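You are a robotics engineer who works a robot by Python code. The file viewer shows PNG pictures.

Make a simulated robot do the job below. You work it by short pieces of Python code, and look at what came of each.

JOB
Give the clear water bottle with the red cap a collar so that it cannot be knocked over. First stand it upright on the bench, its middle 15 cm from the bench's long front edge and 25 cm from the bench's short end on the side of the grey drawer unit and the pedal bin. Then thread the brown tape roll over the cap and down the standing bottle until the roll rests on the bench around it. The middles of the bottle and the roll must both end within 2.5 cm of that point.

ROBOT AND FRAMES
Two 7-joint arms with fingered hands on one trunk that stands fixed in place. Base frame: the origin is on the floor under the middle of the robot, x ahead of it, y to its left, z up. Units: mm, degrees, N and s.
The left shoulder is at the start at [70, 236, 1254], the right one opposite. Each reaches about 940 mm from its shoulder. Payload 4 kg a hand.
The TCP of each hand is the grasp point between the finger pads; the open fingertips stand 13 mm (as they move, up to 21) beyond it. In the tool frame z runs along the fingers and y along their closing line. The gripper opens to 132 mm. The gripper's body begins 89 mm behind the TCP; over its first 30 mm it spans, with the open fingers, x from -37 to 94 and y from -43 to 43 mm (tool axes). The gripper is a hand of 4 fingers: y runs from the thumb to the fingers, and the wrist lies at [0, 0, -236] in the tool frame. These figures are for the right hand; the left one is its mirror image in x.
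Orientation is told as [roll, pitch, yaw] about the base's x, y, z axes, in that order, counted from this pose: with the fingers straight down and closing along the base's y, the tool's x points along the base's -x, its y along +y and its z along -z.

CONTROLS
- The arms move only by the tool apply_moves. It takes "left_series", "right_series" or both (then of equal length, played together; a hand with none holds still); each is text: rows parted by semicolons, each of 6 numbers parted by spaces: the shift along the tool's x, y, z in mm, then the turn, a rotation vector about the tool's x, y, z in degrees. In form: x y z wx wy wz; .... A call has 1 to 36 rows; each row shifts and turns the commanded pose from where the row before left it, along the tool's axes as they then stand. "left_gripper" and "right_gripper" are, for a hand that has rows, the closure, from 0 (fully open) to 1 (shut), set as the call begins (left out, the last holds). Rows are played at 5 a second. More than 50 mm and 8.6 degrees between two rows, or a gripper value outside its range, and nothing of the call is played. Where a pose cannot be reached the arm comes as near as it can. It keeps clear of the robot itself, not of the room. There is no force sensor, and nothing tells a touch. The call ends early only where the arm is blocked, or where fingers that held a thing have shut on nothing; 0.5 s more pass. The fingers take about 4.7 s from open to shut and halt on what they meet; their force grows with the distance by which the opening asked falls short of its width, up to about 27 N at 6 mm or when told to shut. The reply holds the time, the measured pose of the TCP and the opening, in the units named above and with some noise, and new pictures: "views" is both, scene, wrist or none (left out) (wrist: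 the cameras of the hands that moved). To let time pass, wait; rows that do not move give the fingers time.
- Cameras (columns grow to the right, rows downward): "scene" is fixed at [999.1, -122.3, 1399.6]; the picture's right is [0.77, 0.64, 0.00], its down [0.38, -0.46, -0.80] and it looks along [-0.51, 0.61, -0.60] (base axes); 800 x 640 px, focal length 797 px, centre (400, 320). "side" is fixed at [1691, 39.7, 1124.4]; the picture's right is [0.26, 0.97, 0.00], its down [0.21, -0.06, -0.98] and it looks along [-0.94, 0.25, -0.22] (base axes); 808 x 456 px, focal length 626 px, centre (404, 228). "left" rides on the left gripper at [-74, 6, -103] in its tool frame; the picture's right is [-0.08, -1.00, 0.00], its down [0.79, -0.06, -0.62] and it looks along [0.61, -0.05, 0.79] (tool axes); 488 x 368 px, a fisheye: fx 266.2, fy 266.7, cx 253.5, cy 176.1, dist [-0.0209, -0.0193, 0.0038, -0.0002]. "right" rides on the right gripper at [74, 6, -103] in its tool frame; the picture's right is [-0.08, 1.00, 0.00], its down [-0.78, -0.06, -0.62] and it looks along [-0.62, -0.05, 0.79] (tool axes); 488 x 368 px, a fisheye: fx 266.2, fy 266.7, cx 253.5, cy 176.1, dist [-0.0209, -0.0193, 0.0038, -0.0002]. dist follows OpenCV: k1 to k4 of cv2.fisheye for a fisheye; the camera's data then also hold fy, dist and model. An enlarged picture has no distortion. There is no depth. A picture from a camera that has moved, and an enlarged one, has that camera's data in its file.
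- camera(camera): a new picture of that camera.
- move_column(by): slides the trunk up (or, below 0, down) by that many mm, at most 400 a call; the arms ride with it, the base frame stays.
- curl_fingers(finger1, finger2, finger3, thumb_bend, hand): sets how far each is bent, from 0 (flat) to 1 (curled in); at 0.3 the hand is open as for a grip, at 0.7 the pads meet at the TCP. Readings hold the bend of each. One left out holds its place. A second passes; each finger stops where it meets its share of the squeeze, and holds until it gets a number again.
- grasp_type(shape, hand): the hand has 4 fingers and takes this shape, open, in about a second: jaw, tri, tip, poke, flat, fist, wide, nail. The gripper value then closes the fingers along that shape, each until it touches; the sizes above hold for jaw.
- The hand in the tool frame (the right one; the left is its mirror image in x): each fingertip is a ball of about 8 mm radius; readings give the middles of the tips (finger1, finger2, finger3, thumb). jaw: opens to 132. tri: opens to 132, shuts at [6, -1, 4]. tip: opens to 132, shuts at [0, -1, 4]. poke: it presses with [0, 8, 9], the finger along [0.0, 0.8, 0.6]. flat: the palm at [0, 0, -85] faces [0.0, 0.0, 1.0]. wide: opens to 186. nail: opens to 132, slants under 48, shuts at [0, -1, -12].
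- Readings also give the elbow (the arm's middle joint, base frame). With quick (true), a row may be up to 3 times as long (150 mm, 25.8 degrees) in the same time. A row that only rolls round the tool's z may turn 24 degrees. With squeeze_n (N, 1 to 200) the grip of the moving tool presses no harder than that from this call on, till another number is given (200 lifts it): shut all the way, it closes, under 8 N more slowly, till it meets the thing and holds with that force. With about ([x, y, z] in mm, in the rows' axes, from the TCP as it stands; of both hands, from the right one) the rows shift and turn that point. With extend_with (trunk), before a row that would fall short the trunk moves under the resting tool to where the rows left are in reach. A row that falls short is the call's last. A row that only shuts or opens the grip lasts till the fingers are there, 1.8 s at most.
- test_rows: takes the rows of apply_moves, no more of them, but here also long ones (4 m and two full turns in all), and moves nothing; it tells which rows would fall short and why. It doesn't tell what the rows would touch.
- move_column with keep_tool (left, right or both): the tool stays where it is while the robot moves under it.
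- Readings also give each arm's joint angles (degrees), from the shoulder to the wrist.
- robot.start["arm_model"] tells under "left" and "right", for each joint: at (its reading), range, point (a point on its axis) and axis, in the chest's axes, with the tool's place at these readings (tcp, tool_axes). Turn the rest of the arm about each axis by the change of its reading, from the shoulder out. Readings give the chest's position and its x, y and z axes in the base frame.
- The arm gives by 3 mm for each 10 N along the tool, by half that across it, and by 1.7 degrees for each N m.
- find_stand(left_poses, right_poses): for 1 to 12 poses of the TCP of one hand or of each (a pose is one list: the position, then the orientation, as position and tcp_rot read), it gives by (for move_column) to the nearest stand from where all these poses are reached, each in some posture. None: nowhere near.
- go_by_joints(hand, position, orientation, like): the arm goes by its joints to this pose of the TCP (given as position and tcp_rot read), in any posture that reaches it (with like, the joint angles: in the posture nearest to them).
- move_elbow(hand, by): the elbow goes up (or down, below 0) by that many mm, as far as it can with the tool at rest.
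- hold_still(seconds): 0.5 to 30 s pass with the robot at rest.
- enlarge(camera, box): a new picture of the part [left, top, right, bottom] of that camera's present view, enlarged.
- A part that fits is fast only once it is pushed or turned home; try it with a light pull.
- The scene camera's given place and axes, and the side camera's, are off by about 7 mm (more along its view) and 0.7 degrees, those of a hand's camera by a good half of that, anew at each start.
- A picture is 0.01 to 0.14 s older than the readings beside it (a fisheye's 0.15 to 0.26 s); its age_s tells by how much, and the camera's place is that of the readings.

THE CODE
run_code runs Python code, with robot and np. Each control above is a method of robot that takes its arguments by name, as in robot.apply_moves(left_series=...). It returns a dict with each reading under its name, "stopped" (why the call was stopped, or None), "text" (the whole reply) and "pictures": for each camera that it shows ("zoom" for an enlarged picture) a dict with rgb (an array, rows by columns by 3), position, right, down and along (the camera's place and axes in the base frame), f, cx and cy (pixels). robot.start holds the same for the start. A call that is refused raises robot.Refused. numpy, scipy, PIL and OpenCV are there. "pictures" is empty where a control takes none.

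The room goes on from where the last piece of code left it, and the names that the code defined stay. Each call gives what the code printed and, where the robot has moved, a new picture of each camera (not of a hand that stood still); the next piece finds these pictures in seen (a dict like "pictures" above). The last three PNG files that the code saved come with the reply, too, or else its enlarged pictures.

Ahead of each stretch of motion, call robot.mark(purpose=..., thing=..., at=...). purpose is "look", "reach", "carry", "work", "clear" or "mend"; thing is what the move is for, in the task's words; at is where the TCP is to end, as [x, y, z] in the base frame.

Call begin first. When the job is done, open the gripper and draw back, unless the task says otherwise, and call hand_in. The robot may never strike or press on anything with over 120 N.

Request:
begin()

```text
The code runs in /workdir/runs/start0.
time: 0.0
left_position: [327.9, 414.6, 986.8]
left_tcp_rot: [-0.1, 0.0, 0.1]
left_width: 131.6
left_shape: jaw
left_bend: [0.3, 0.3, 0.3, 0.3]
left_fingertips: [[-23.6, 73.9, 5.3], [0.2, 73.9, 5.1], [23.2, 73.7, 4.4], [-0.4, -76.1, 3.8]]
left_joint angles: [-0.3, 123.7, -12.0, 137.2, -56.9, 14.1, -132.1]
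left_elbow: [102.7, 529.0, 1441.3]
right_position: [556.5, 63.5, 1052.4]
right_tcp_rot: [-0.1, 0.0, -0.1]
right_width: 131.8
right_shape: jaw
right_bend: [0.3, 0.3, 0.3, 0.3]
right_fingertips: [[23.1, 74.5, 5.6], [0.3, 73.7, 4.9], [-23.2, 74.5, 4.8], [0.3, -75.2, 3.4]]
right_joint angles: [117.9, -5.5, -113.7, 72.0, -73.6, 34.3, 76.7]
right_elbow: [379.5, -174.9, 1403.5]
trunk travel left (down, up): [-734.0, 206.0]
chest position: [4.4, 3.2, 1253.7]
chest axes: [[1.0, 0.0004, -0.003], [-0.0004, 1.0, -0.002], [0.003, 0.002, 1.0]]
at 0 s; pictures: scene, right, left, side
```

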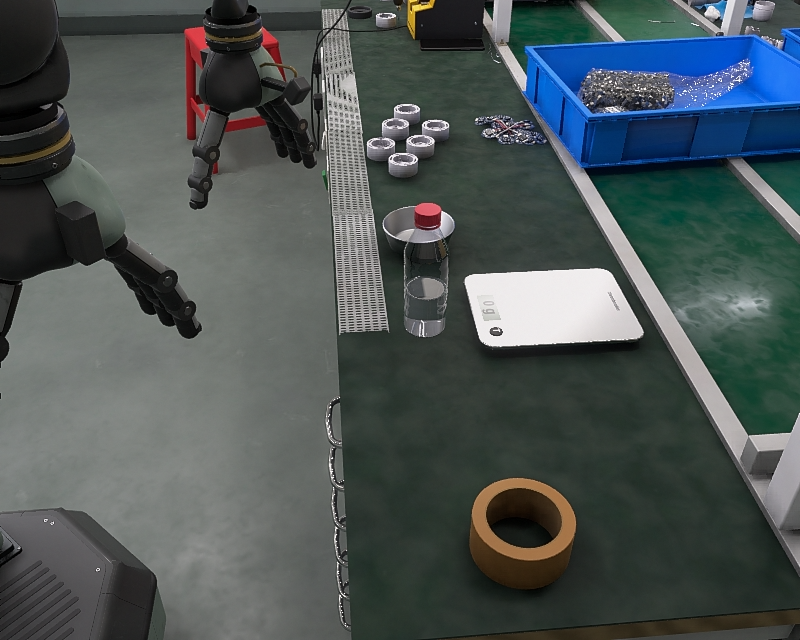

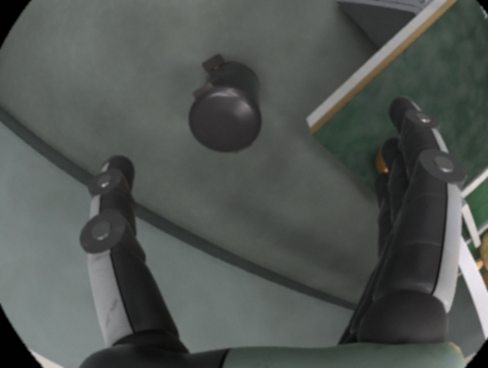

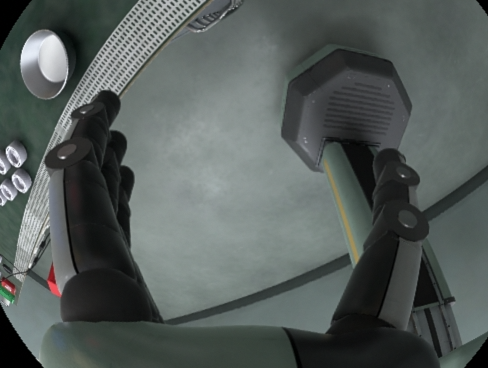

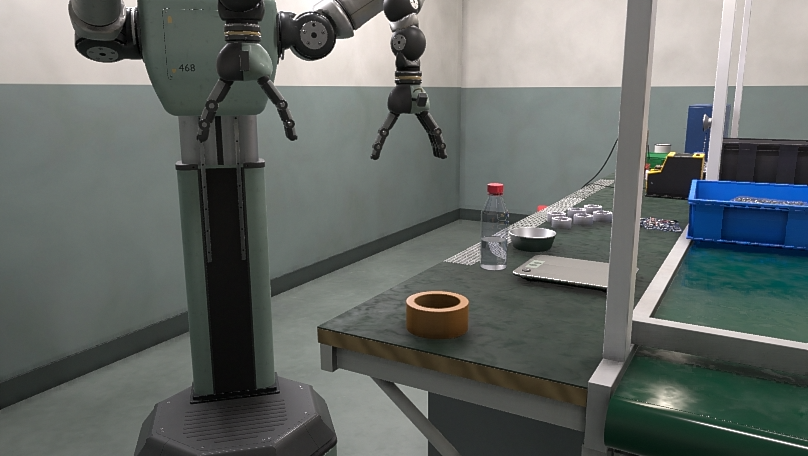

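```python
import json, cv2
from PIL import Image
print(robot.start.keys())
for k,v in robot.start['pictures'].items():
    print(k,{a:(b if a!='rgb' else b.shape) for a,b in v.items()})
print(robot.start['arm_model'])
P0=robot.start['pictures']
for k in P0: Image.fromarray(P0[k]['rgb']).save(f'start_{k}.png')
z1=robot.enlarge(camera='scene',box=[320,400,800,640])
z2=robot.enlarge(camera='side',box=[300,240,620,420])
print({a:(b if a!='rgb' else b.shape) for a,b in z1['pictures']['zoom'].items()})
Image.fromarray(z1['pictures']['zoom']['rgb']).save('z1.png')
Image.fromarray(z2['pictures']['zoom']['rgb']).save('z2.png')
Image.fromarray(P0['right']['rgb']).resize((488*2,368*2),Image.LANCZOS).save('r.png')
```

```text
dict_keys(['stopped', 'text', 'time', 'left_position', 'left_tcp_rot', 'left_width', 'left_shape', 'left_bend', 'left_fingertips', 'left_joint angles', 'left_elbow', 'right_position', 'right_tcp_rot', 'right_width', 'right_shape', 'right_bend', 'right_fingertips', 'right_joint angles', 'right_elbow', 'trunk travel left (down, up)', 'chest position', 'chest axes', 'pictures', 'arm_model'])
scene {'position': array([ 999.1, -122.3, 1399.6]), 'right': array([0.7681, 0.6404, 0.    ]), 'down': array([ 0.3841, -0.4607, -0.8001]), 'along': array([-0.5124,  0.6145, -0.5999]), 'f': 797.2, 'cx': 400.0, 'cy': 320.0, 'age_s': 0.018, 'rgb': (640, 800, 3)}
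right {'position': array([ 481.1,   69.7, 1155.4]), 'right': array([ 0.0767,  0.9971, -0.0024]), 'down': array([ 0.7855, -0.059 ,  0.6161]), 'along': array([ 0.614 , -0.0491, -0.7877]), 'f': 266.2, 'cx': 253.5, 'cy': 176.1, 'fy': 266.7, 'dist': array([-0.0209, -0.0193,  0.0038, -0.0002]), 'model': 'fisheye', 'age_s': 0.197, 'rgb': (368, 488, 3)}
left {'position': array([ 401.4,  420.9, 1088.4]), 'right': array([ 7.900e-02, -9.969e-01,  3.000e-04]), 'down': array([-0.7844, -0.062 ,  0.6171]), 'along': array([-0.6152, -0.049 , -0.7869]), 'f': 266.2, 'cx': 253.5, 'cy': 176.1, 'fy': 266.7, 'dist': array([-0.0209, -0.0193,  0.0038, -0.0002]), 'model': 'fisheye', 'age_s': 0.224, 'rgb': (368, 488, 3)}
side {'position': array([1691. ,   39.7, 1124.4]), 'right': array([0.2578, 0.9662, 0.    ]), 'down': array([ 0.2089, -0.0557, -0.9764]), 'along': array([-0.9433,  0.2517, -0.2162]), 'f': 626.4, 'cx': 404.0, 'cy': 228.0, 'age_s': 0.025, 'rgb': (456, 808, 3)}
{'left': {'at': [-0.34, 123.73, -12.04, 137.18, -56.88, 14.11, -132.08], 'range': [[-66.0, 170.0], [-23.0, 147.0], [-147.0, 147.0], [2.0, 144.0], [-84.0, 84.0], [-115.0, 115.0], [-172.0, 172.0]], 'point': [[66.3, 159.8, 0.8], [66.3, 233.0, 0.9], [66.4, 319.6, 59.0], [97.5, 525.2, 188.9], [305.9, 397.0, 48.7], [320.5, 410.1, -27.3], [320.7, 410.2, -82.3]], 'axis': [[0.0, -1.0, -0.002], [1.0, 0.0, -0.003], [-0.0016, -0.8306, -0.5569], [-0.211, 0.5447, -0.8117], [-0.7181, -0.6498, -0.2494], [-0.6707, 0.7417, -0.0011], [-0.005, -0.003, 1.0]], 'slides': [False, False, False, False, False, False, False], 'tcp': [321.6, 410.8, -263.6], 'tool_axes': [[-1.0, -0.0007, -0.005], [-0.0007, 1.0, 0.003], [0.005, 0.003, -1.0]]}, 'right': {'at': [117.86, -5.54, -113.65, 72.03, -73.55, 34.29, 76.73], 'range': [[-66.0, 170.0], [-23.0, 147.0], [-147.0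, 147.0], [2.0, 144.0], [-84.0, 84.0], [-115.0, 115.0], [-172.0, 172.0]], 'point': [[66.3, -164.8, 0.1], [66.3, -238.0, 0.0], [157.8, -228.0, 48.8], [374.9, -176.1, 150.2], [505.4, 69.3, 103.4], [548.8, 59.3, 38.8], [549.0, 59.4, -16.2]], 'axis': [[0.0, -1.0, -0.002], [0.4699, 0.0018, -0.8827], [0.8786, 0.0957, 0.4679], [-0.4647, 0.3978, 0.7911], [0.8017, -0.1905, 0.5666], [0.2291, 0.9734, 0.003], [0.0045, 0.002, -1.0]], 'slides': [False, False, False, False, False, False, False], 'tcp': [549.9, 59.8, -197.6], 'tool_axes': [[-1.0, -0.0003, -0.0045], [-0.0003, 1.0, 0.002], [0.0045, 0.002, -1.0]]}}
{'position': array([ 999.1, -122.3, 1399.6]), 'right': array([0.7681, 0.6404, 0.    ]), 'down': array([ 0.3841, -0.4607, -0.8001]), 'along': array([-0.5124,  0.6145, -0.5999]), 'f': 1328.7, 'cx': 133.3, 'cy': 106.7, 'age_s': 0.018, 'rgb': (640, 800, 3)}
at 0 s; pictures: z1.png, z2.png, r.png
```

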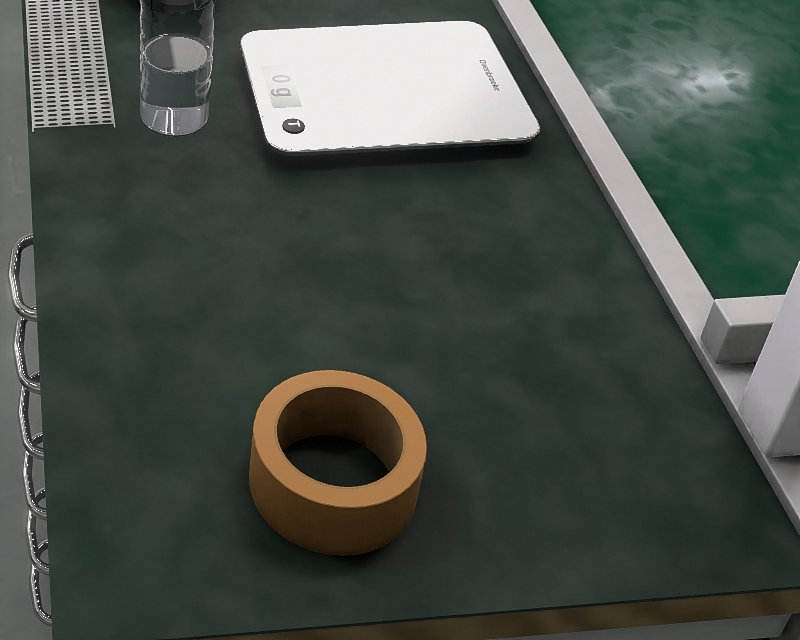

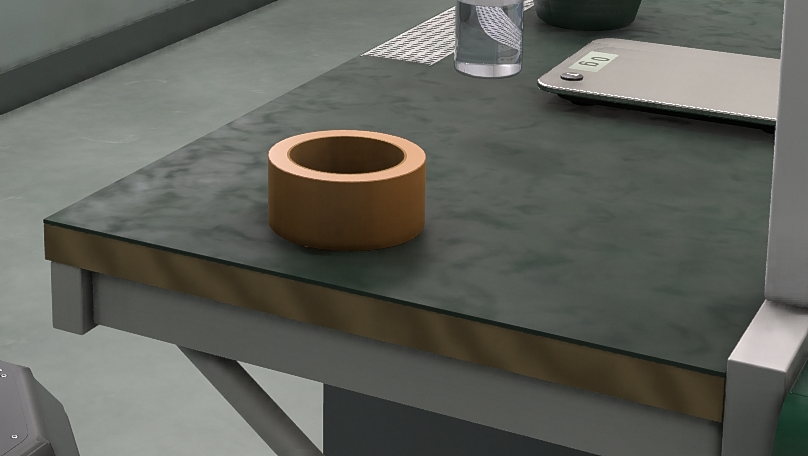

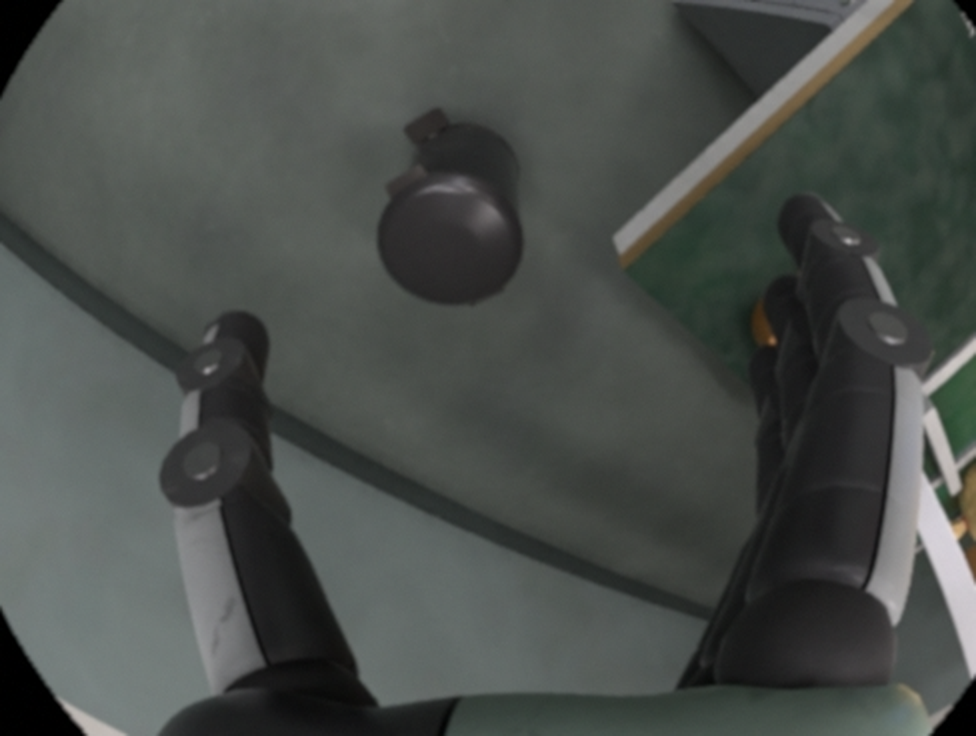

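```python
def zoom(cam,box,name):
    z=robot.enlarge(camera=cam,box=box)['pictures']['zoom']
    Image.fromarray(z['rgb']).save(name+'.png'); 
    print(name,z['rgb'].shape,z['f'],z['cx'],z['cy'])
    return z
zb_sc=zoom('scene',[330,190,530,350],'zb_sc')
zb_si=zoom('side',[400,172,591,280],'zb_si')
zr_sc=zoom('scene',[440,465,610,601],'zr_sc')
```

```text
zb_sc (640, 800, 3) 3189.0 280.0 520.0
zb_si (456, 808, 3) 2644.9 17.7 236.4
zr_sc (640, 800, 3) 3751.7 -188.2 -682.4
at 0 s; pictures: zb_sc.png, zb_si.png, zr_sc.png
```

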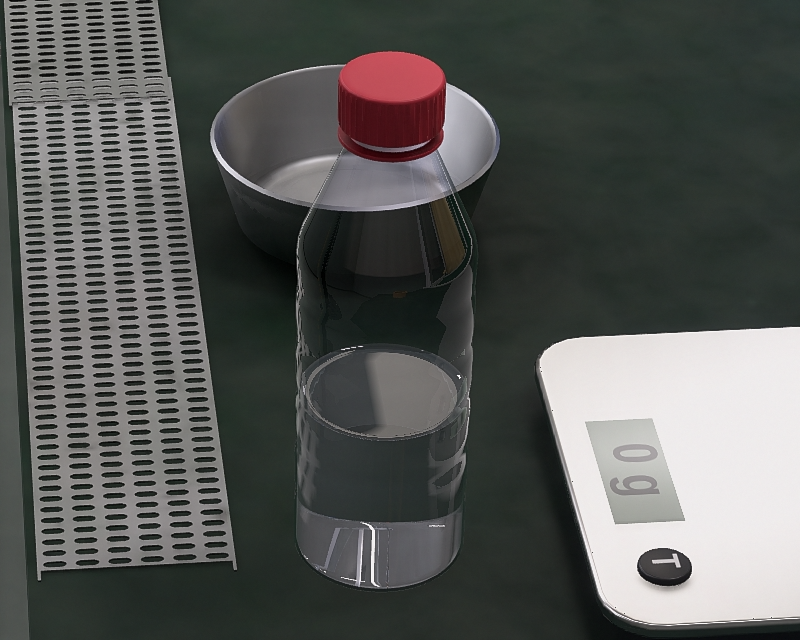

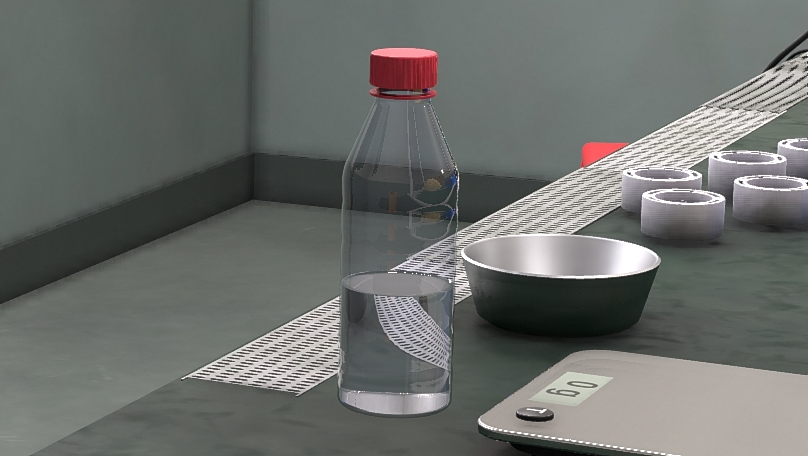

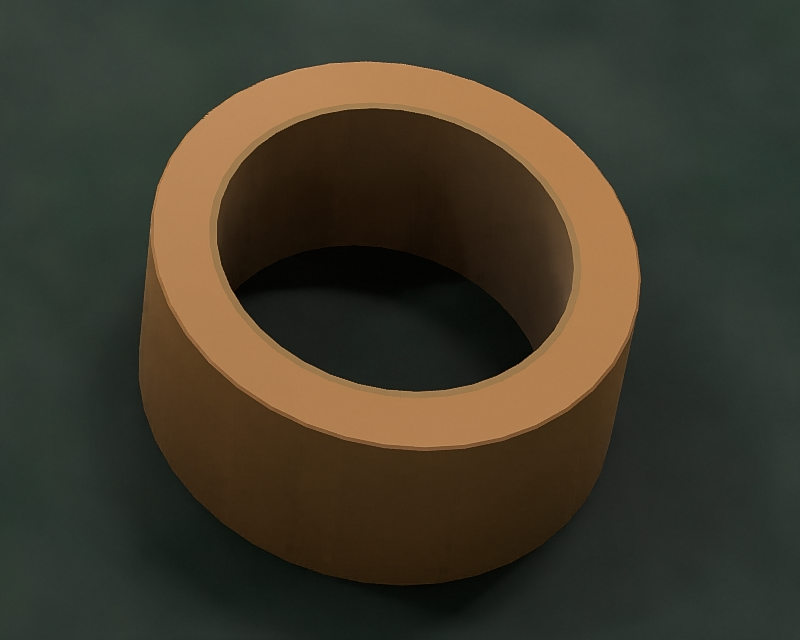

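```python
zr_si=zoom('side',[370,275,505,351],'zr_si')
zc_si=zoom('side',[290,290,425,366],'zc_si')
zc_sc=zoom('scene',[300,512,460,640],'zc_sc')
```

```text
zr_si (456, 808, 3) 3749.3 203.5 -280.7
zc_si (456, 808, 3) 3749.3 682.3 -370.5
zc_sc (640, 800, 3) 3986.2 500.0 -960.0
at 0 s; pictures: zr_si.png, zc_si.png, zc_sc.png
```

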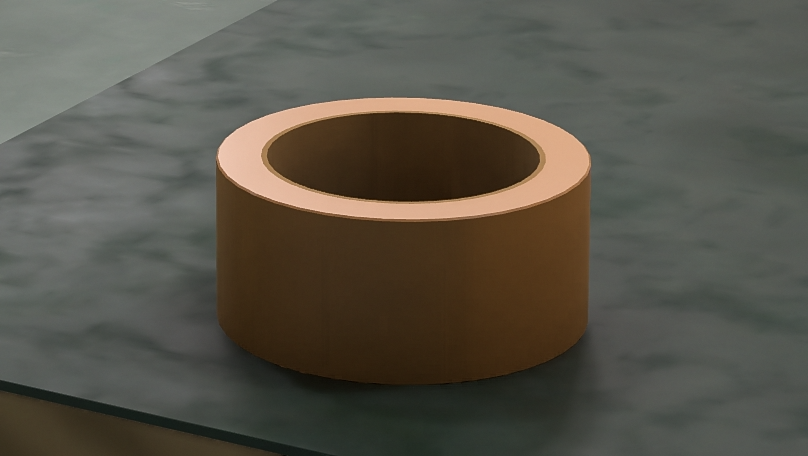

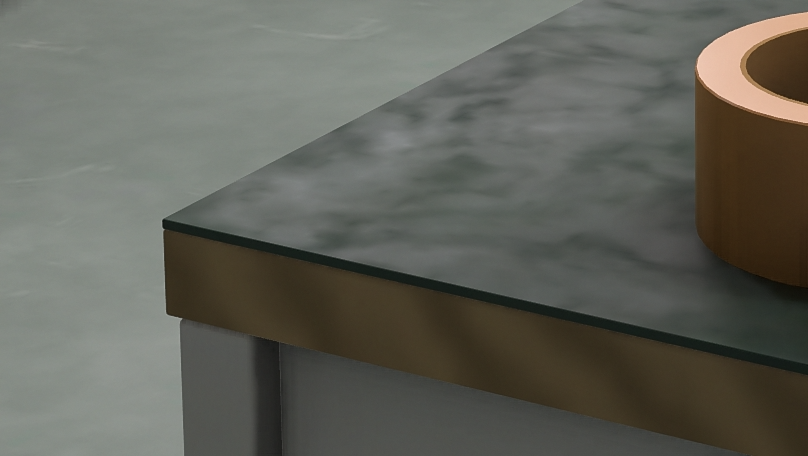

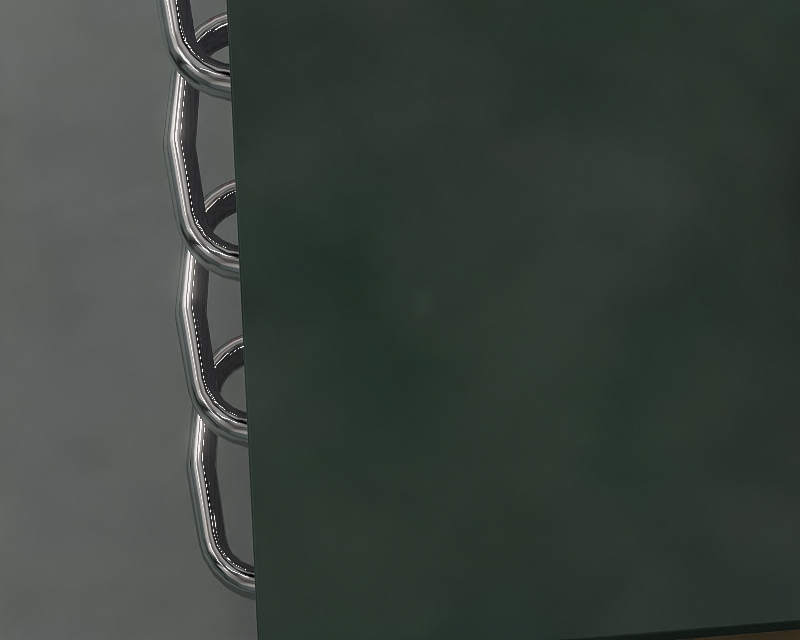

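```python
from scipy.spatial.transform import Rotation as Rot
from scipy.optimize import least_squares
def ray(c,u,v):
    if c.get('model')=='fisheye':
        K=np.array([[c['f'],0,c['cx']],[0,c['fy'],c['cy']],[0,0,1.]])
        p=cv2.fisheye.undistortPoints(np.array([[[u,v]]],float),K,np.array(c['dist'],float))[0,0]
        x,y=p
    else:
        x=(u-c['cx'])/c['f']; y=(v-c['cy'])/c['f']
    d=np.array(c['along'])+x*np.array(c['right'])+y*np.array(c['down'])
    return np.array(c['position'],float),d/np.linalg.norm(d)
def proj(c,P):
    P=np.atleast_2d(P)-np.array(c['position'])
    X=P@np.array(c['right']);Y=P@np.array(c['down']);Z=P@np.array(c['along'])
    if c.get('model')=='fisheye':
        r=np.hypot(X,Y);th=np.arctan2(r,Z);k=c['dist']
        td=th*(1+k[0]*th**2+k[1]*th**4+k[2]*th**6+k[3]*th**8)
        return np.c_[c['cx']+c['f']*td*X/r,c['cy']+c['fy']*td*Y/r]
    return np.c_[c['cx']+c['f']*X/Z,c['cy']+c['f']*Y/Z]
def tri(*obs):
    A=np.zeros((3,3));b=np.zeros(3);R=[]
    for c,u,v in obs:
        o,d=ray(c,u,v);M=np.eye(3)-np.outer(d,d);A+=M;b+=M@o;R.append((o,M))
    p=np.linalg.solve(A,b)
    return p,[round(float(np.linalg.norm(M@(p-o))),1) for o,M in R]
def onz(c,u,v,z):
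    o,d=ray(c,u,v);return o+d*(z-o[2])/d[2]
np.set_printoptions(precision=1,suppress=True)
print('cap top',tri((zb_sc,392,78),(zb_si,404,53)))
print('bottle base',tri((zb_sc,380,535),(zb_si,394,400)))
print('T button',tri((zb_sc,665,564),(zb_si,535,412)))
print('roll top',tri((zr_sc,395,247),(zr_si,403,156)))
print('strip corners',tri((zb_sc,39,580),(zb_si,181,379)),tri((zb_sc,236,569),(zb_si,297,396)))
print('bowl rim',tri((zb_sc,355,136),(zb_si,561,256)))
print('corner',tri((zc_si,163,220),(P0['right'],313,134)))
zl_sc=zoom('scene',[170,90,330,218],'zl_sc')
zl_si=zoom('side',[340,95,475,171],'zl_si')
zrr_si=zoom('side',[180,75,315,151],'zrr_si')
```

```text
cap top (array([475.4, 561.6, 926. ]), [3.0, 3.0])
bottle base (array([471.6, 564.7, 746. ]), [1.6, 1.6])
T button (array([566.1, 596.6, 762.8]), [3.0, 3.0])
roll top (array([770.5, 339.8, 787.9]), [1.8, 1.8])
strip corners (array([398.1, 473.8, 744.1]), [1.4, 1.4]) (array([444.1, 521.8, 743.5]), [1.9, 1.9])
bowl rim (array([332.8, 724.7, 780.8]), [3.1, 3.1])
corner (array([714.7, 154.9, 743.2]), [2.7, 2.7])
zl_sc (640, 800, 3) 3986.2 1150.0 1150.0
zl_si (456, 808, 3) 3749.3 383.1 796.6
zrr_si (456, 808, 3) 3749.3 1340.7 916.3
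at 0 s; pictures: zl_sc.png, zl_si.png, zrr_si.png
```

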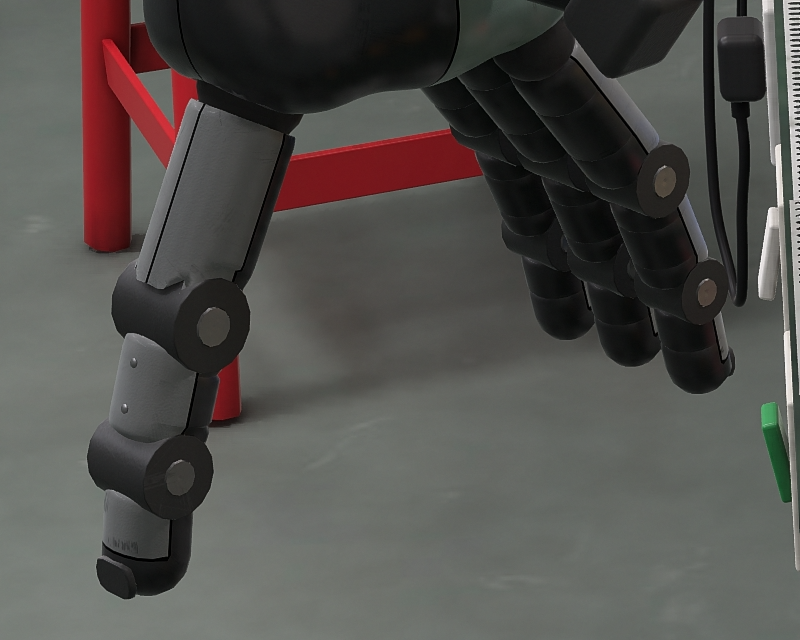

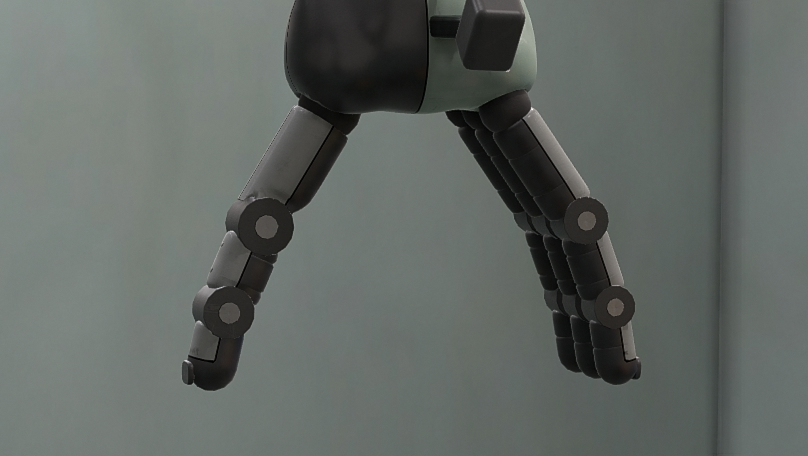

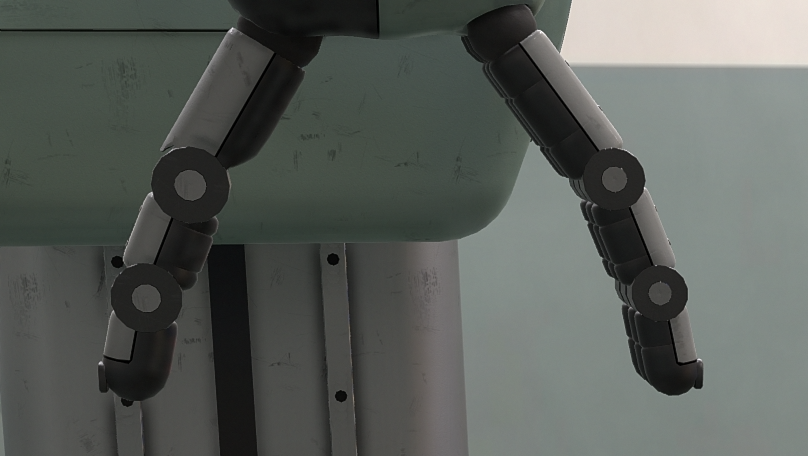

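```python
R0=np.diag([-1.,1,-1])
def Rm(rpy): return Rot.from_euler('xyz',rpy,degrees=True).as_matrix()@R0
def rpy(R): return Rot.from_matrix(R@R0.T).as_euler('xyz',degrees=True)
def tips(r,h):
    return np.array(r[h+'_position'])+np.array(r[h+'_fingertips'])@Rm(r[h+'_tcp_rot']).T
S=robot.start
TL=tips(S,'left');TR=tips(S,'right')
print(TL,TR)
zrr_sc=zoom('scene',[0,180,240,372],'zrr_sc')
def overlay(c,pts,name,rad=8.):
    im=c['rgb'].copy()
    im=(255*(im/255.)**0.6).astype(np.uint8)
    for p in pts:
        u,v=proj(c,p)[0]; Z=(p-c['position'])@c['along']
        cv2.circle(im,(int(round(u)),int(round(v))),int(round(rad*c['f']/Z)),(255,255,0),1)
        cv2.circle(im,(int(round(u)),int(round(v))),2,(255,0,0),-1)
        print(name,round(u,1),round(v,1),round(rad*c['f']/Z,1))
    Image.fromarray(im).save(name+'.png')
overlay(zrr_sc,TR,'o1');overlay(zl_sc,TL,'o2')
overlay(zl_si,TL,'o3a');overlay(zrr_si,TR,'o3b')
Image.fromarray(np.vstack([np.array(Image.open('o3a.png')),np.array(Image.open('o3b.png'))])).save('o3.png')
overlay(zrr_sc,TR,'o1');overlay(zl_sc,TL,'o2')
```

```text
[[351.4 488.5 981.4]
 [327.6 488.5 981.6]
 [304.6 488.3 982.3]
 [328.4 338.5 983.1]] [[ 533.5  138.  1046.7]
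 [ 556.3  137.2 1047.4]
 [ 579.8  138.  1047.5]
 [ 556.1  -11.7 1049.1]]
zrr_sc (640, 800, 3) 2657.5 1333.3 466.7
o1 502.0 395.4 34.8
o1 560.0 432.0 35.6
o1 628.7 470.3 36.3
o1 -84.1 778.6 42.1
o2 707.6 336.3 33.3
o2 637.9 308.3 32.9
o2 571.3 280.2 32.5
o2 149.4 528.5 36.4
o3a 618.3 356.6 21.3
o3a 598.4 349.9 21.0
o3a 579.3 342.4 20.7
o3a 214.4 356.3 21.6
o3b 667.9 349.4 26.5
o3b 671.7 352.1 27.0
o3b 681.6 357.2 27.5
o3b 145.8 355.1 27.9
o1 502.0 395.4 34.8
o1 560.0 432.0 35.6
o1 628.7 470.3 36.3
o1 -84.1 778.6 42.1
o2 707.6 336.3 33.3
o2 637.9 308.3 32.9
o2 571.3 280.2 32.5
o2 149.4 528.5 36.4
at 0 s; pictures: o3.png, o1.png, o2.png
```

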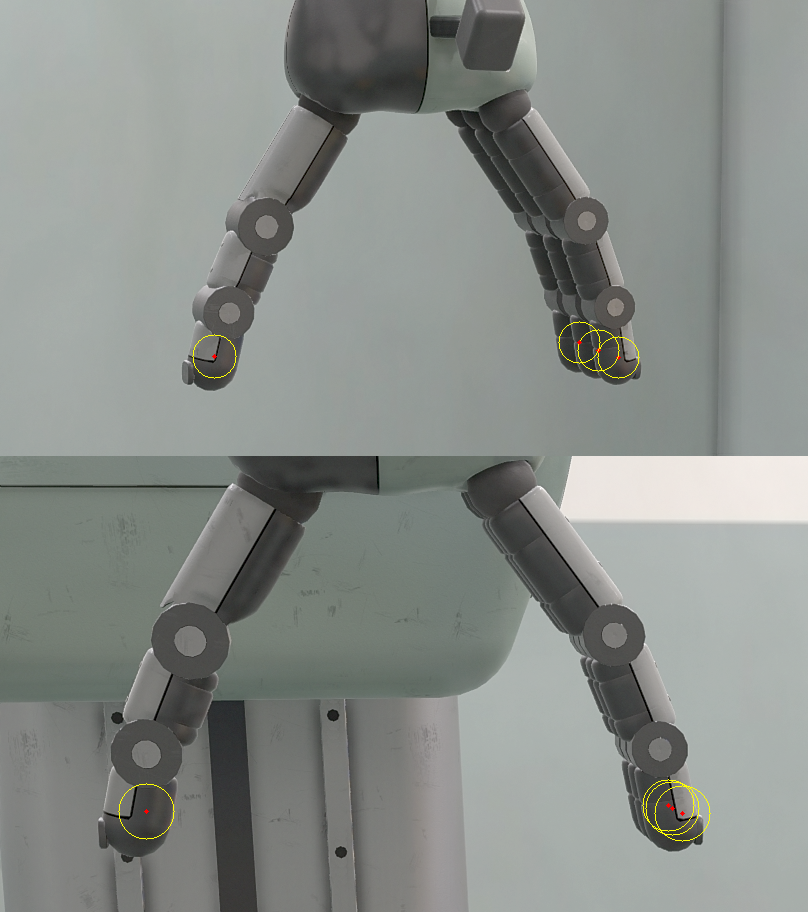

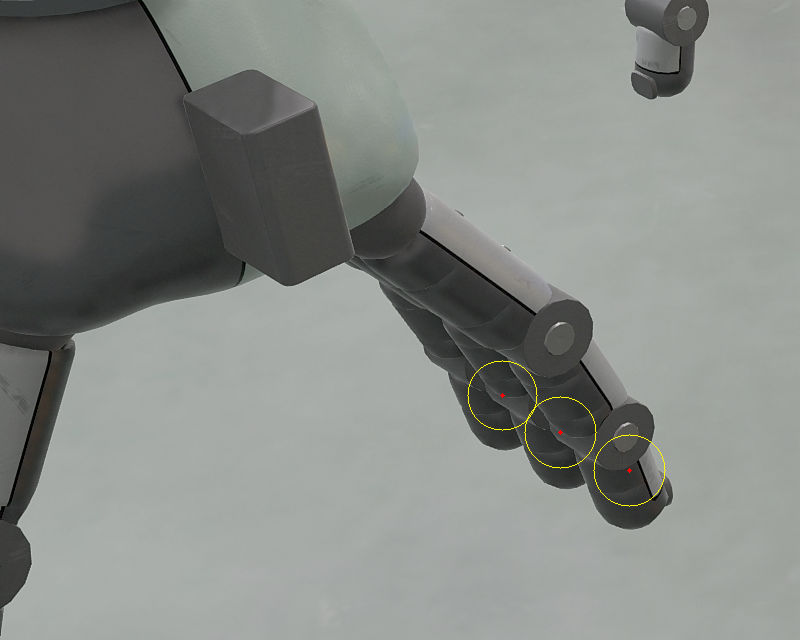

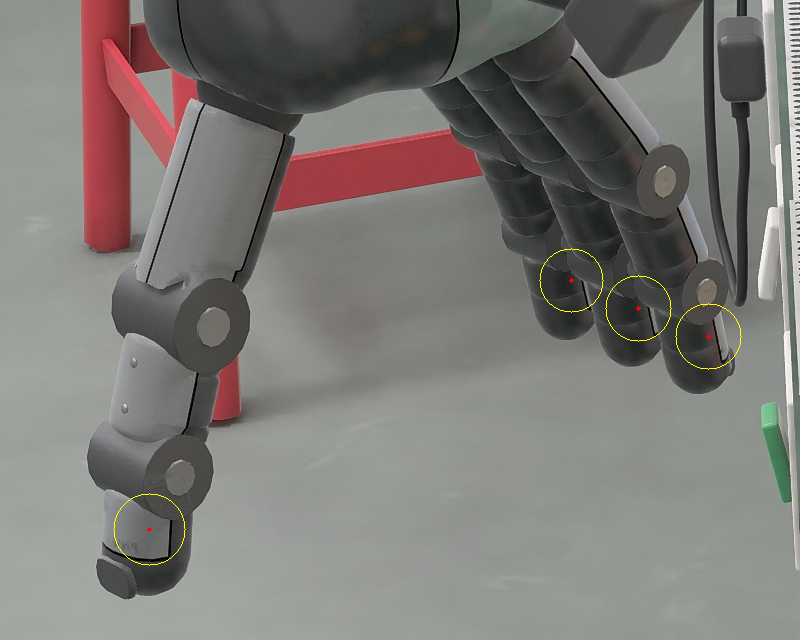

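```python
a=zoom('side',[150,0,470,180],'a')
b=zoom('scene',[130,0,400,216],'b')
Image.fromarray(P0['left']['rgb']).resize((488*2,368*2),Image.LANCZOS).save('l.png')
```

```text
a (456, 808, 3) 1581.7 641.4 575.7
b (640, 800, 3) 2362.2 800.0 948.1
at 0 s; pictures: a.png, b.png, l.png
```

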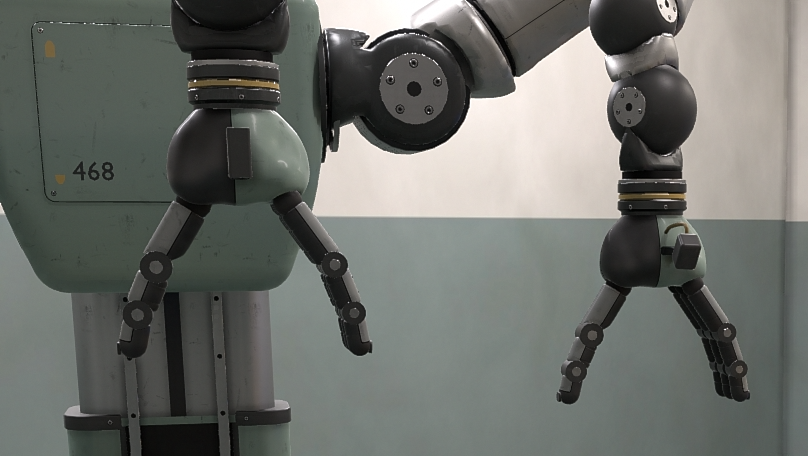

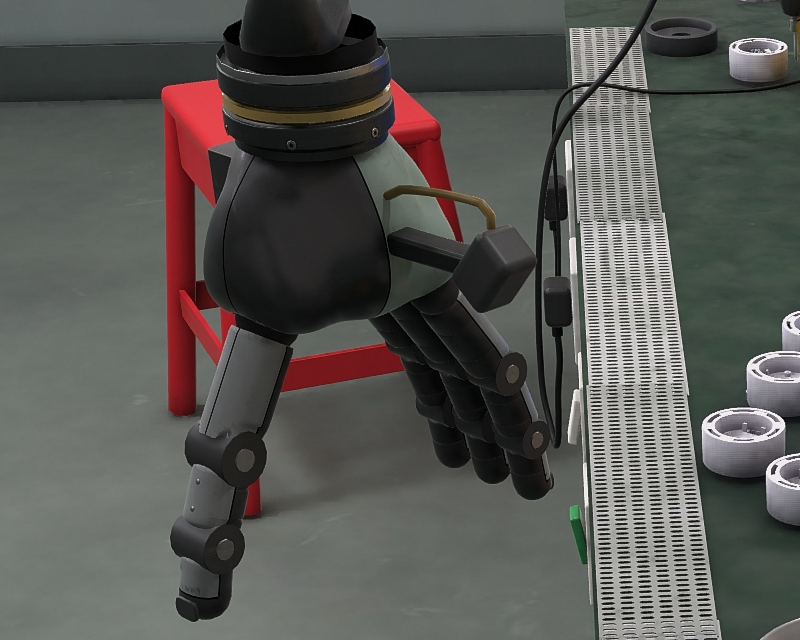

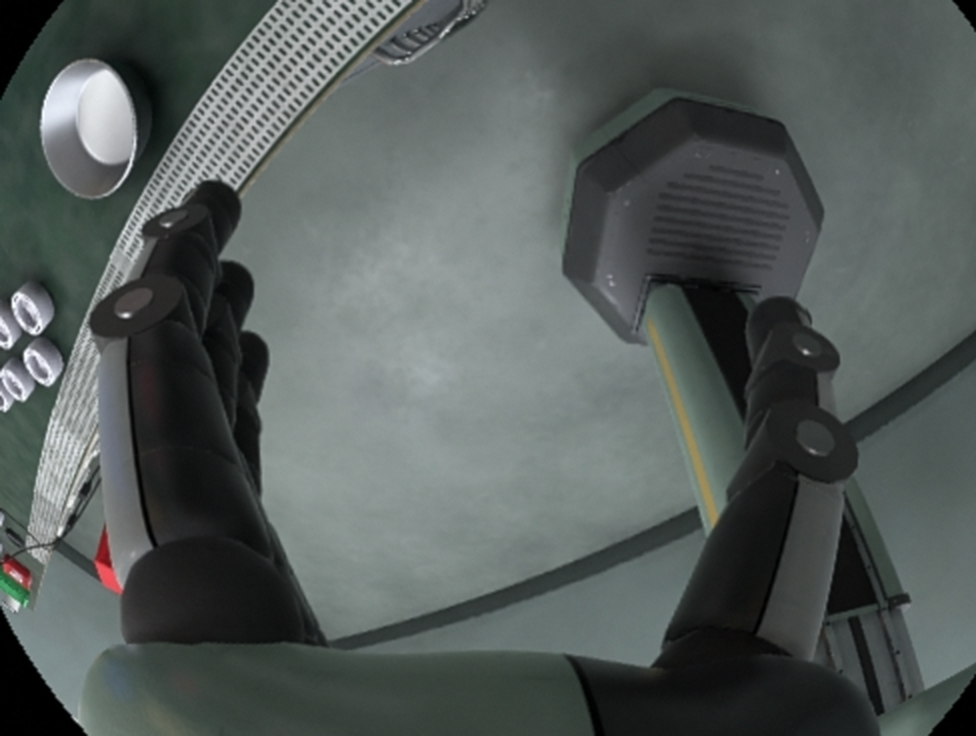

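```python
from scipy.ndimage import map_coordinates, gaussian_filter
def edge_pts(c,p,q,n=15,w=5):
    g=gaussian_filter(c['rgb'].astype(float),(0.8,0.8,0))
    p=np.array(p,float);q=np.array(q,float);t=(q-p)/np.linalg.norm(q-p);nn=np.array([-t[1],t[0]])
    out=[]
    for a in np.linspace(0,1,n):
        m=p+(q-p)*a;s=np.arange(-w,w+.01,.25)
        pr=np.stack([np.mean([map_coordinates(g[...,k],[(m+b*t)[1]+s*nn[1],(m+b*t)[0]+s*nn[0]],order=1,mode='nearest') for b in(-2,-1,0,1,2)],0) for k in range(3)],1)
        d=np.linalg.norm(pr[4:]-pr[:-4],axis=1);out.append(m+s[2:-2][d.argmax()]*nn)
    return np.array(out)
Z1=z1['pictures']['zoom'];Z2=z2['pictures']['zoom']
E={'front':[('scene',Z1,edge_pts(Z1,(28,140),(32,225),6)),('scene',zc_sc,edge_pts(zc_sc,(232,110),(234,170),3)),('scene',zc_sc,edge_pts(zc_sc,(256,605),(257,632),3)),
            ('side',zc_si,edge_pts(zc_si,(180,210),(570,6),8)),('side',zb_si,edge_pts(zb_si,(40,450),(170,385),5))],
   'end':[('scene',Z1,edge_pts(Z1,(200,635),(760,588),12,3)),('side',zc_si,edge_pts(zc_si,(180,224),(700,342),8,3)),('side',Z2,edge_pts(Z2,(420,303),(710,369),6,2))]}
for k in E:
    for n,c,p in E[k]:
        W=np.array([onz(c,*x,743) for x in p]);print(k,n,W[0],W[-1])
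# fingertips
FT=[('scene',zl_sc,TL[0],(696,358)),('scene',zl_sc,TL[1],(630,332)),('scene',zl_sc,TL[2],(566,306)),('scene',zl_sc,TL[3],(149,554)),
    ('scene',zrr_sc,TR[0],(501,413)),('scene',zrr_sc,TR[1],(560,451)),('scene',zrr_sc,TR[2],(627,491)),
    ('side',zl_si,TL[0],(616,362)),('side',zl_si,TL[1],(597,356)),('side',zl_si,TL[2],(578,350)),('side',zl_si,TL[3],(212,364)),
    ('side',zrr_si,TR[2],(673,366)),('side',zrr_si,TR[3],(137,367))]
SH=[((zb_sc,392,78),(zb_si,404,53)),((zb_sc,665,564),(zb_si,535,412)),((zb_sc,39,580),(zb_si,181,379)),((zb_sc,236,569),(zb_si,297,396))]
def ell_pts(c,cen,r,angs,w=8):
    g=gaussian_filter(c['rgb'].astype(float),(1,1,0));out=[]
    for a in angs:
        P=cen+r*np.array([np.cos(a),np.sin(a),0]);P2=cen+r*np.array([np.cos(a+.01),np.sin(a+.01),0])
        m=proj(c,P)[0];t=proj(c,P2)[0]-m;t/=np.linalg.norm(t);nn=np.array([-t[1],t[0]]);s=np.arange(-w,w+.01,.25)
        pr=np.stack([map_coordinates(g[...,k],[m[1]+s*nn[1],m[0]+s*nn[0]],order=1,mode='nearest') for k in range(3)],1)
        d=np.linalg.norm(pr[4:]-pr[:-4],axis=1);out.append(m+s[2:-2][d.argmax()]*nn)
    return np.array(out)
def circ(W):
    f=least_squares(lambda x:np.hypot(W[:,0]-x[0],W[:,1]-x[1])-x[2],[*W[:,:2].mean(0),30],loss='soft_l1',f_scale=.3);return f.x,np.std(f.fun)
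A=np.linspace(0,2*np.pi,40,endpoint=False)
IN={}
for n,c,uv in(('scene',zr_sc,(395,246)),('side',zr_si,(403,155))):
    cen=onz(c,*uv,788)
    p=ell_pts(c,cen,38,A,12);IN[n]=(c,p)
    print(n,'inner',circ(np.array([onz(c,*x,788) for x in p])))
    p=ell_pts(c,cen,52,A,12)
    print(n,'outer',circ(np.array([onz(c,*x,788) for x in p])))
```

```text
front scene [401.8 462.3 743. ] [473.7 390.7 743. ]
front scene [627.5 238.5 743. ] [638.  228.2 743. ]
front scene [705.5 161.  743. ] [709.2 157.2 743. ]
front side [709.1 157.7 743. ] [562.7 303.2 743. ]
front side [495.5 369.9 743. ] [396.3 468.6 743. ]
end scene [769.6 209.  743. ] [991.2 430.5 743. ]
end side [718.8 156.5 743. ] [833.  273.4 743. ]
end side [901.3 343.4 743. ] [1016.5  461.1  743. ]
scene inner (array([770.3, 337.9,  36.1]), np.float64(0.07063641885272738))
scene outer (array([770.5, 337.5,  49.7]), np.float64(0.8835921595133317))
side inner (array([767.1, 342.2,  37. ]), np.float64(0.47053784489662237))
side outer (array([767.3, 342.4,  50.3]), np.float64(0.2403897778193393))
at 0 s; pictures: none, as the robot has not moved
```

```python
def corr(c,x):
    c=dict(c);R=Rot.from_rotvec(np.radians(x[3:6])).as_matrix()
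    c['position']=np.array(c['position'])+x[:3]
    for k in('right','down','along'):c[k]=R@np.array(c[k])
    return c
def resid(x):
    X={'scene':x[:6],'side':x[6:12]};zb,cx_,cy_,ang,rx,ry,rz,ri=x[12:20];r=[]
    for n in X: r+=list(X[n][:3]/5)+list(X[n][3:]/.45)
    for n,c,P,uv in FT:
        cc=corr(c,X[n]);Z=(P-cc['position'])@cc['along'];r+=list((proj(cc,P)[0]-uv)*Z/c['f']/1.0)
    for i,(a,b) in enumerate(SH):
        P=x[20+3*i:23+3*i]
        for n,(c,u,v) in(('scene',a),('side',b)):
            cc=corr(c,X[n]);Z=(P-cc['position'])@cc['along'];r+=list((proj(cc,P)[0]-(u,v))*Z/c['f']/1.0)
    s=np.array([np.cos(ang),np.sin(ang)]);t=np.array([s[1],-s[0]])
    for k,nn in(('front',t),('end',s)):
        for n,c,p in E[k]:
            cc=corr(c,X[n]);W=np.array([onz(cc,*q,zb) for q in p]);r+=list((W[:,:2]-[cx_,cy_])@nn/(1. if n=='scene' else 2.))
    for n in IN:
        c,p=IN[n];cc=corr(c,X[n]);W=np.array([onz(cc,*q,rz) for q in p]);r+=list((np.hypot(W[:,0]-rx,W[:,1]-ry)-ri)/1.5)
    return np.array(r)
x0=np.r_[np.zeros(12),745,714,153,np.radians(135),770,340,790,36,np.concatenate([tri(a,b)[0] for a,b in SH])]
f=least_squares(resid,x0,loss='soft_l1');x=f.x
np.set_printoptions(precision=2,suppress=True)
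print(x[:6],x[6:12]);print('bench z,corner,ang',x[12:15],np.degrees(x[15]),'roll',x[16:20]);print(x[20:].reshape(-1,3));print(np.std(f.fun),f.fun[12:54])
XC={'scene':x[:6].copy(),'side':x[6:12].copy()}
ZB=x[12];COR=x[13:15].copy();sv=np.array([np.cos(x[15]),np.sin(x[15])]);tv=np.array([sv[1],-sv[0]])
TGT=COR+250*sv+150*tv;ROLL=x[16:19].copy();CAP=x[20:23].copy()
print('target',TGT)
def st(p): return np.array([(p[:2]-COR)@sv,(p[:2]-COR)@tv])
print('roll st',st(ROLL),'bottle st',st(CAP))
def circles(c,L,name):
    im=(255*(c['rgb']/255.)**0.7).astype(np.uint8).copy()
    for cen,r in L:
        a=np.linspace(0,2*np.pi,48,endpoint=False);P=np.array(cen)+r*np.c_[np.cos(a),np.sin(a),0*a]
        for u,v in proj(c,P): cv2.circle(im,(int(round(u)),int(round(v))),1,(0,255,255),-1)
    Image.fromarray(im).save(name+'.png')
BL=[(CAP,16.5),([*CAP[:2],ZB+3],28.5),([*CAP[:2],ZB+120],28.5)]
circles(corr(zb_sc,XC['scene']),BL,'c1');circles(corr(zb_si,XC['side']),BL,'c2')
circles(corr(zr_sc,XC['scene']),[(ROLL,36),(ROLL,50),([*ROLL[:2],ZB],50)],'c3')
for uv in((268,155),(540,143),(240,33),(482,20)): 
    p=onz(corr(Z1,XC['scene']),*uv,ZB+17);print('scale',p,st(p))
```

```text
[ 4.02 -2.57  9.86  0.11 -0.19  0.  ] [-4.51  2.97 -0.31 -0.17  0.15  0.01]
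bench z,corner,ang [748.46 718.28 152.97] 135.18119701156343 roll [774.85 339.52 793.96  36.5 ]
[[477.16 562.71 930.35]
 [570.68 595.39 768.82]
 [401.85 473.49 749.61]
 [448.21 521.19 749.24]]
0.2804024076478864 [ 0.81  0.78  0.09  0.21 -0.37 -0.38 -0.67 -0.39  0.3   0.28 -0.13 -0.
  0.03 -0.37  0.24  0.3  -0.1   0.08 -0.15 -0.5  -0.25  0.01  0.45  0.09
 -0.15 -0.21  0.17 -0.27 -0.21  0.23  0.1  -0.15 -0.12  0.12 -0.13  0.2
  0.18 -0.15 -0.09  0.13  0.12 -0.1 ]
target [646.68 435.58]
roll st [ 91.37 172.2 ] bottle st [459.85 120.69]
scale [574.73 554.67 765.46] [384.97 183.76]
scale [728.61 703.65 765.46] [380.83 397.9 ]
scale [458.29 677.56 765.46] [554.19 188.85]
scale [609.98 832.59 765.46] [555.87 405.74]
at 0 s; pictures: c1.png, c2.png, c3.png
```

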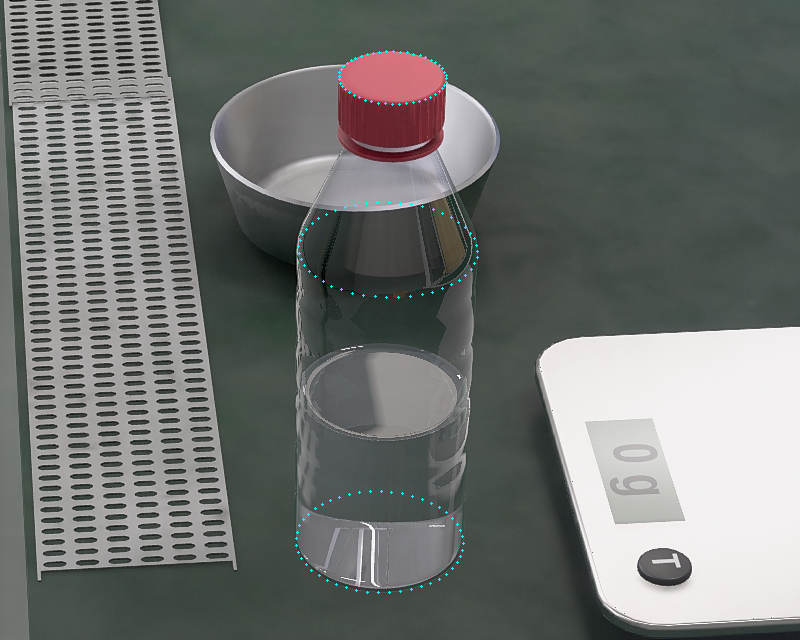

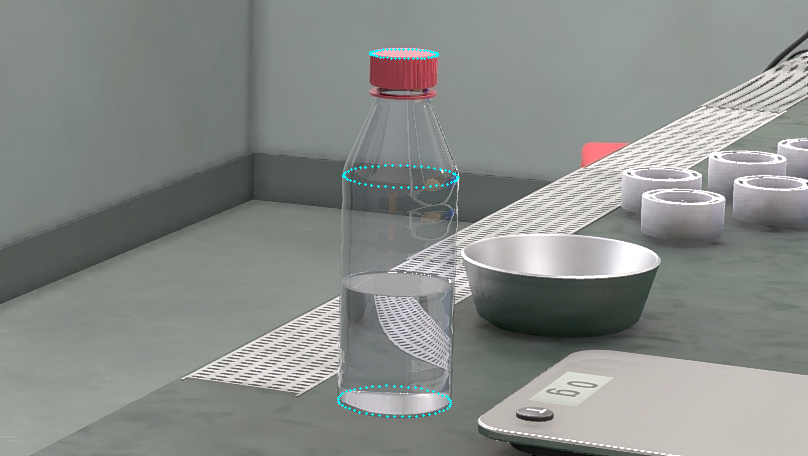

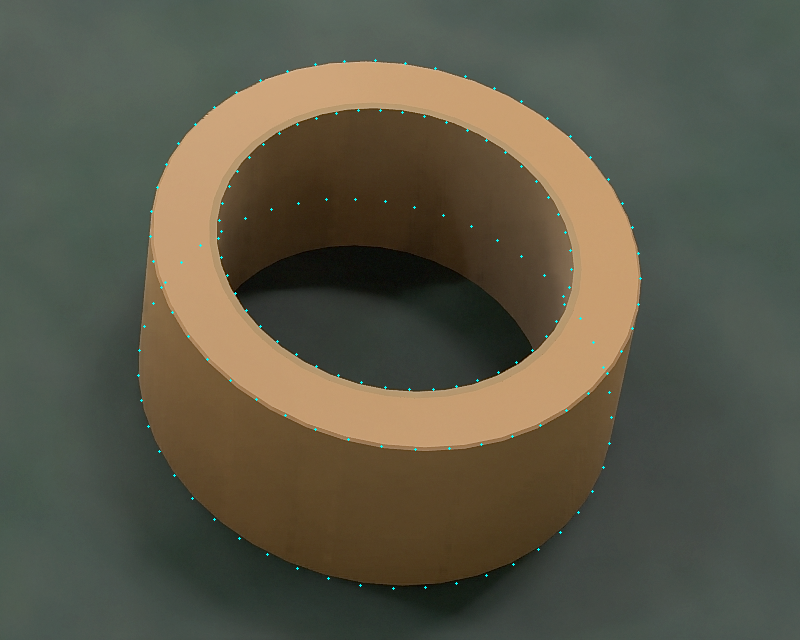

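```python
from scipy.interpolate import CubicSpline, PchipInterpolator
ZB=749.5
def ori(th,yaw): return [0,-(90-th),yaw]
def fw(yaw): return np.array([np.cos(np.radians(yaw)),np.sin(np.radians(yaw)),0])
def lf(yaw): return fw(yaw+90)
UP=np.array([0,0,1.])
CMD=[np.array(S['left_position'],float),Rm([0,0,0])]
def rows_from(poses,start=None):
    p,R=start or CMD;out=[]
    for q,Q in poses:
        out.append(np.r_[R.T@(q-p),Rot.from_matrix(R.T@Q).as_rotvec(degrees=True)]);p,R=q,Q
    return np.array(out)
def txt(rows): return '; '.join(' '.join(f'{v:.3f}' for v in r) for r in rows)
th=22
def plan(th,y1,y2,y3,y4):
    B=np.r_[CAP[:2],ZB+88]-8*fw(y1);T=np.r_[TGT,ZB+88]-8*fw(y2)
    G=np.r_[ROLL[:2],ZB+38]-6*fw(y3);D=np.r_[TGT,ZB+38]-6*fw(y4)
    return [(B-70*fw(y1)+25*UP,ori(th,y1)),(B,ori(th,y1)),(B+40*UP,ori(th,y1)),(T+40*UP,ori(th,y2)),(T,ori(th,y2)),(T-60*fw(y2),ori(th,y2)),
       (G-110*fw(y3)+30*UP,ori(th,y3)),(G,ori(th,y3)),(G+200*UP,ori(th,y3)),(D+200*UP,ori(th,y4)),(D,ori(th,y4))]
for ys in((40,25,28,28),(25,25,25,25)):
    W=plan(th,*ys)
    print(ys,robot.test_rows(left_series=txt(rows_from([(p,Rm(o)) for p,o in W])))['text'])
    print(robot.find_stand(left_poses=[[float(v) for v in list(p)+list(o)] for p,o in W])['text'])
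```

```text
(40, 25, 28, 28) left hand would fall short: row 1, 2, 3, 4, 5, 6, 7, 8, 9, 10, 11 (row 1: joint 7 at its end (1 is at the shoulder); short by 51.0 mm and 22.0 degrees; another posture of the arm reaches the last pose; with extend_with the robot looks for a place from which the rows are in reach)
left fingertips at the last pose, as now bent (base frame): [[617.0, 504.0, 808.0], [609.0, 500.0, 787.0], [602.0, 496.0, 765.0], [679.0, 367.0, 787.0]]
by: -100.0
(25, 25, 25, 25) left hand would fall short: row 1, 2, 3, 4, 5, 6, 7, 8, 9, 10, 11 (row 1: joint 7 at its end (1 is at the shoulder); short by 61.0 mm and 23.0 degrees; another posture of the arm reaches the last pose; with extend_with the robot looks for a place from which the rows are in reach)
left fingertips at the last pose, as now bent (base frame): [[620.0, 505.0, 808.0], [613.0, 501.0, 787.0], [605.0, 498.0, 765.0], [675.0, 365.0, 787.0]]
by: -100.0
at 0 s; pictures: scene, side
```

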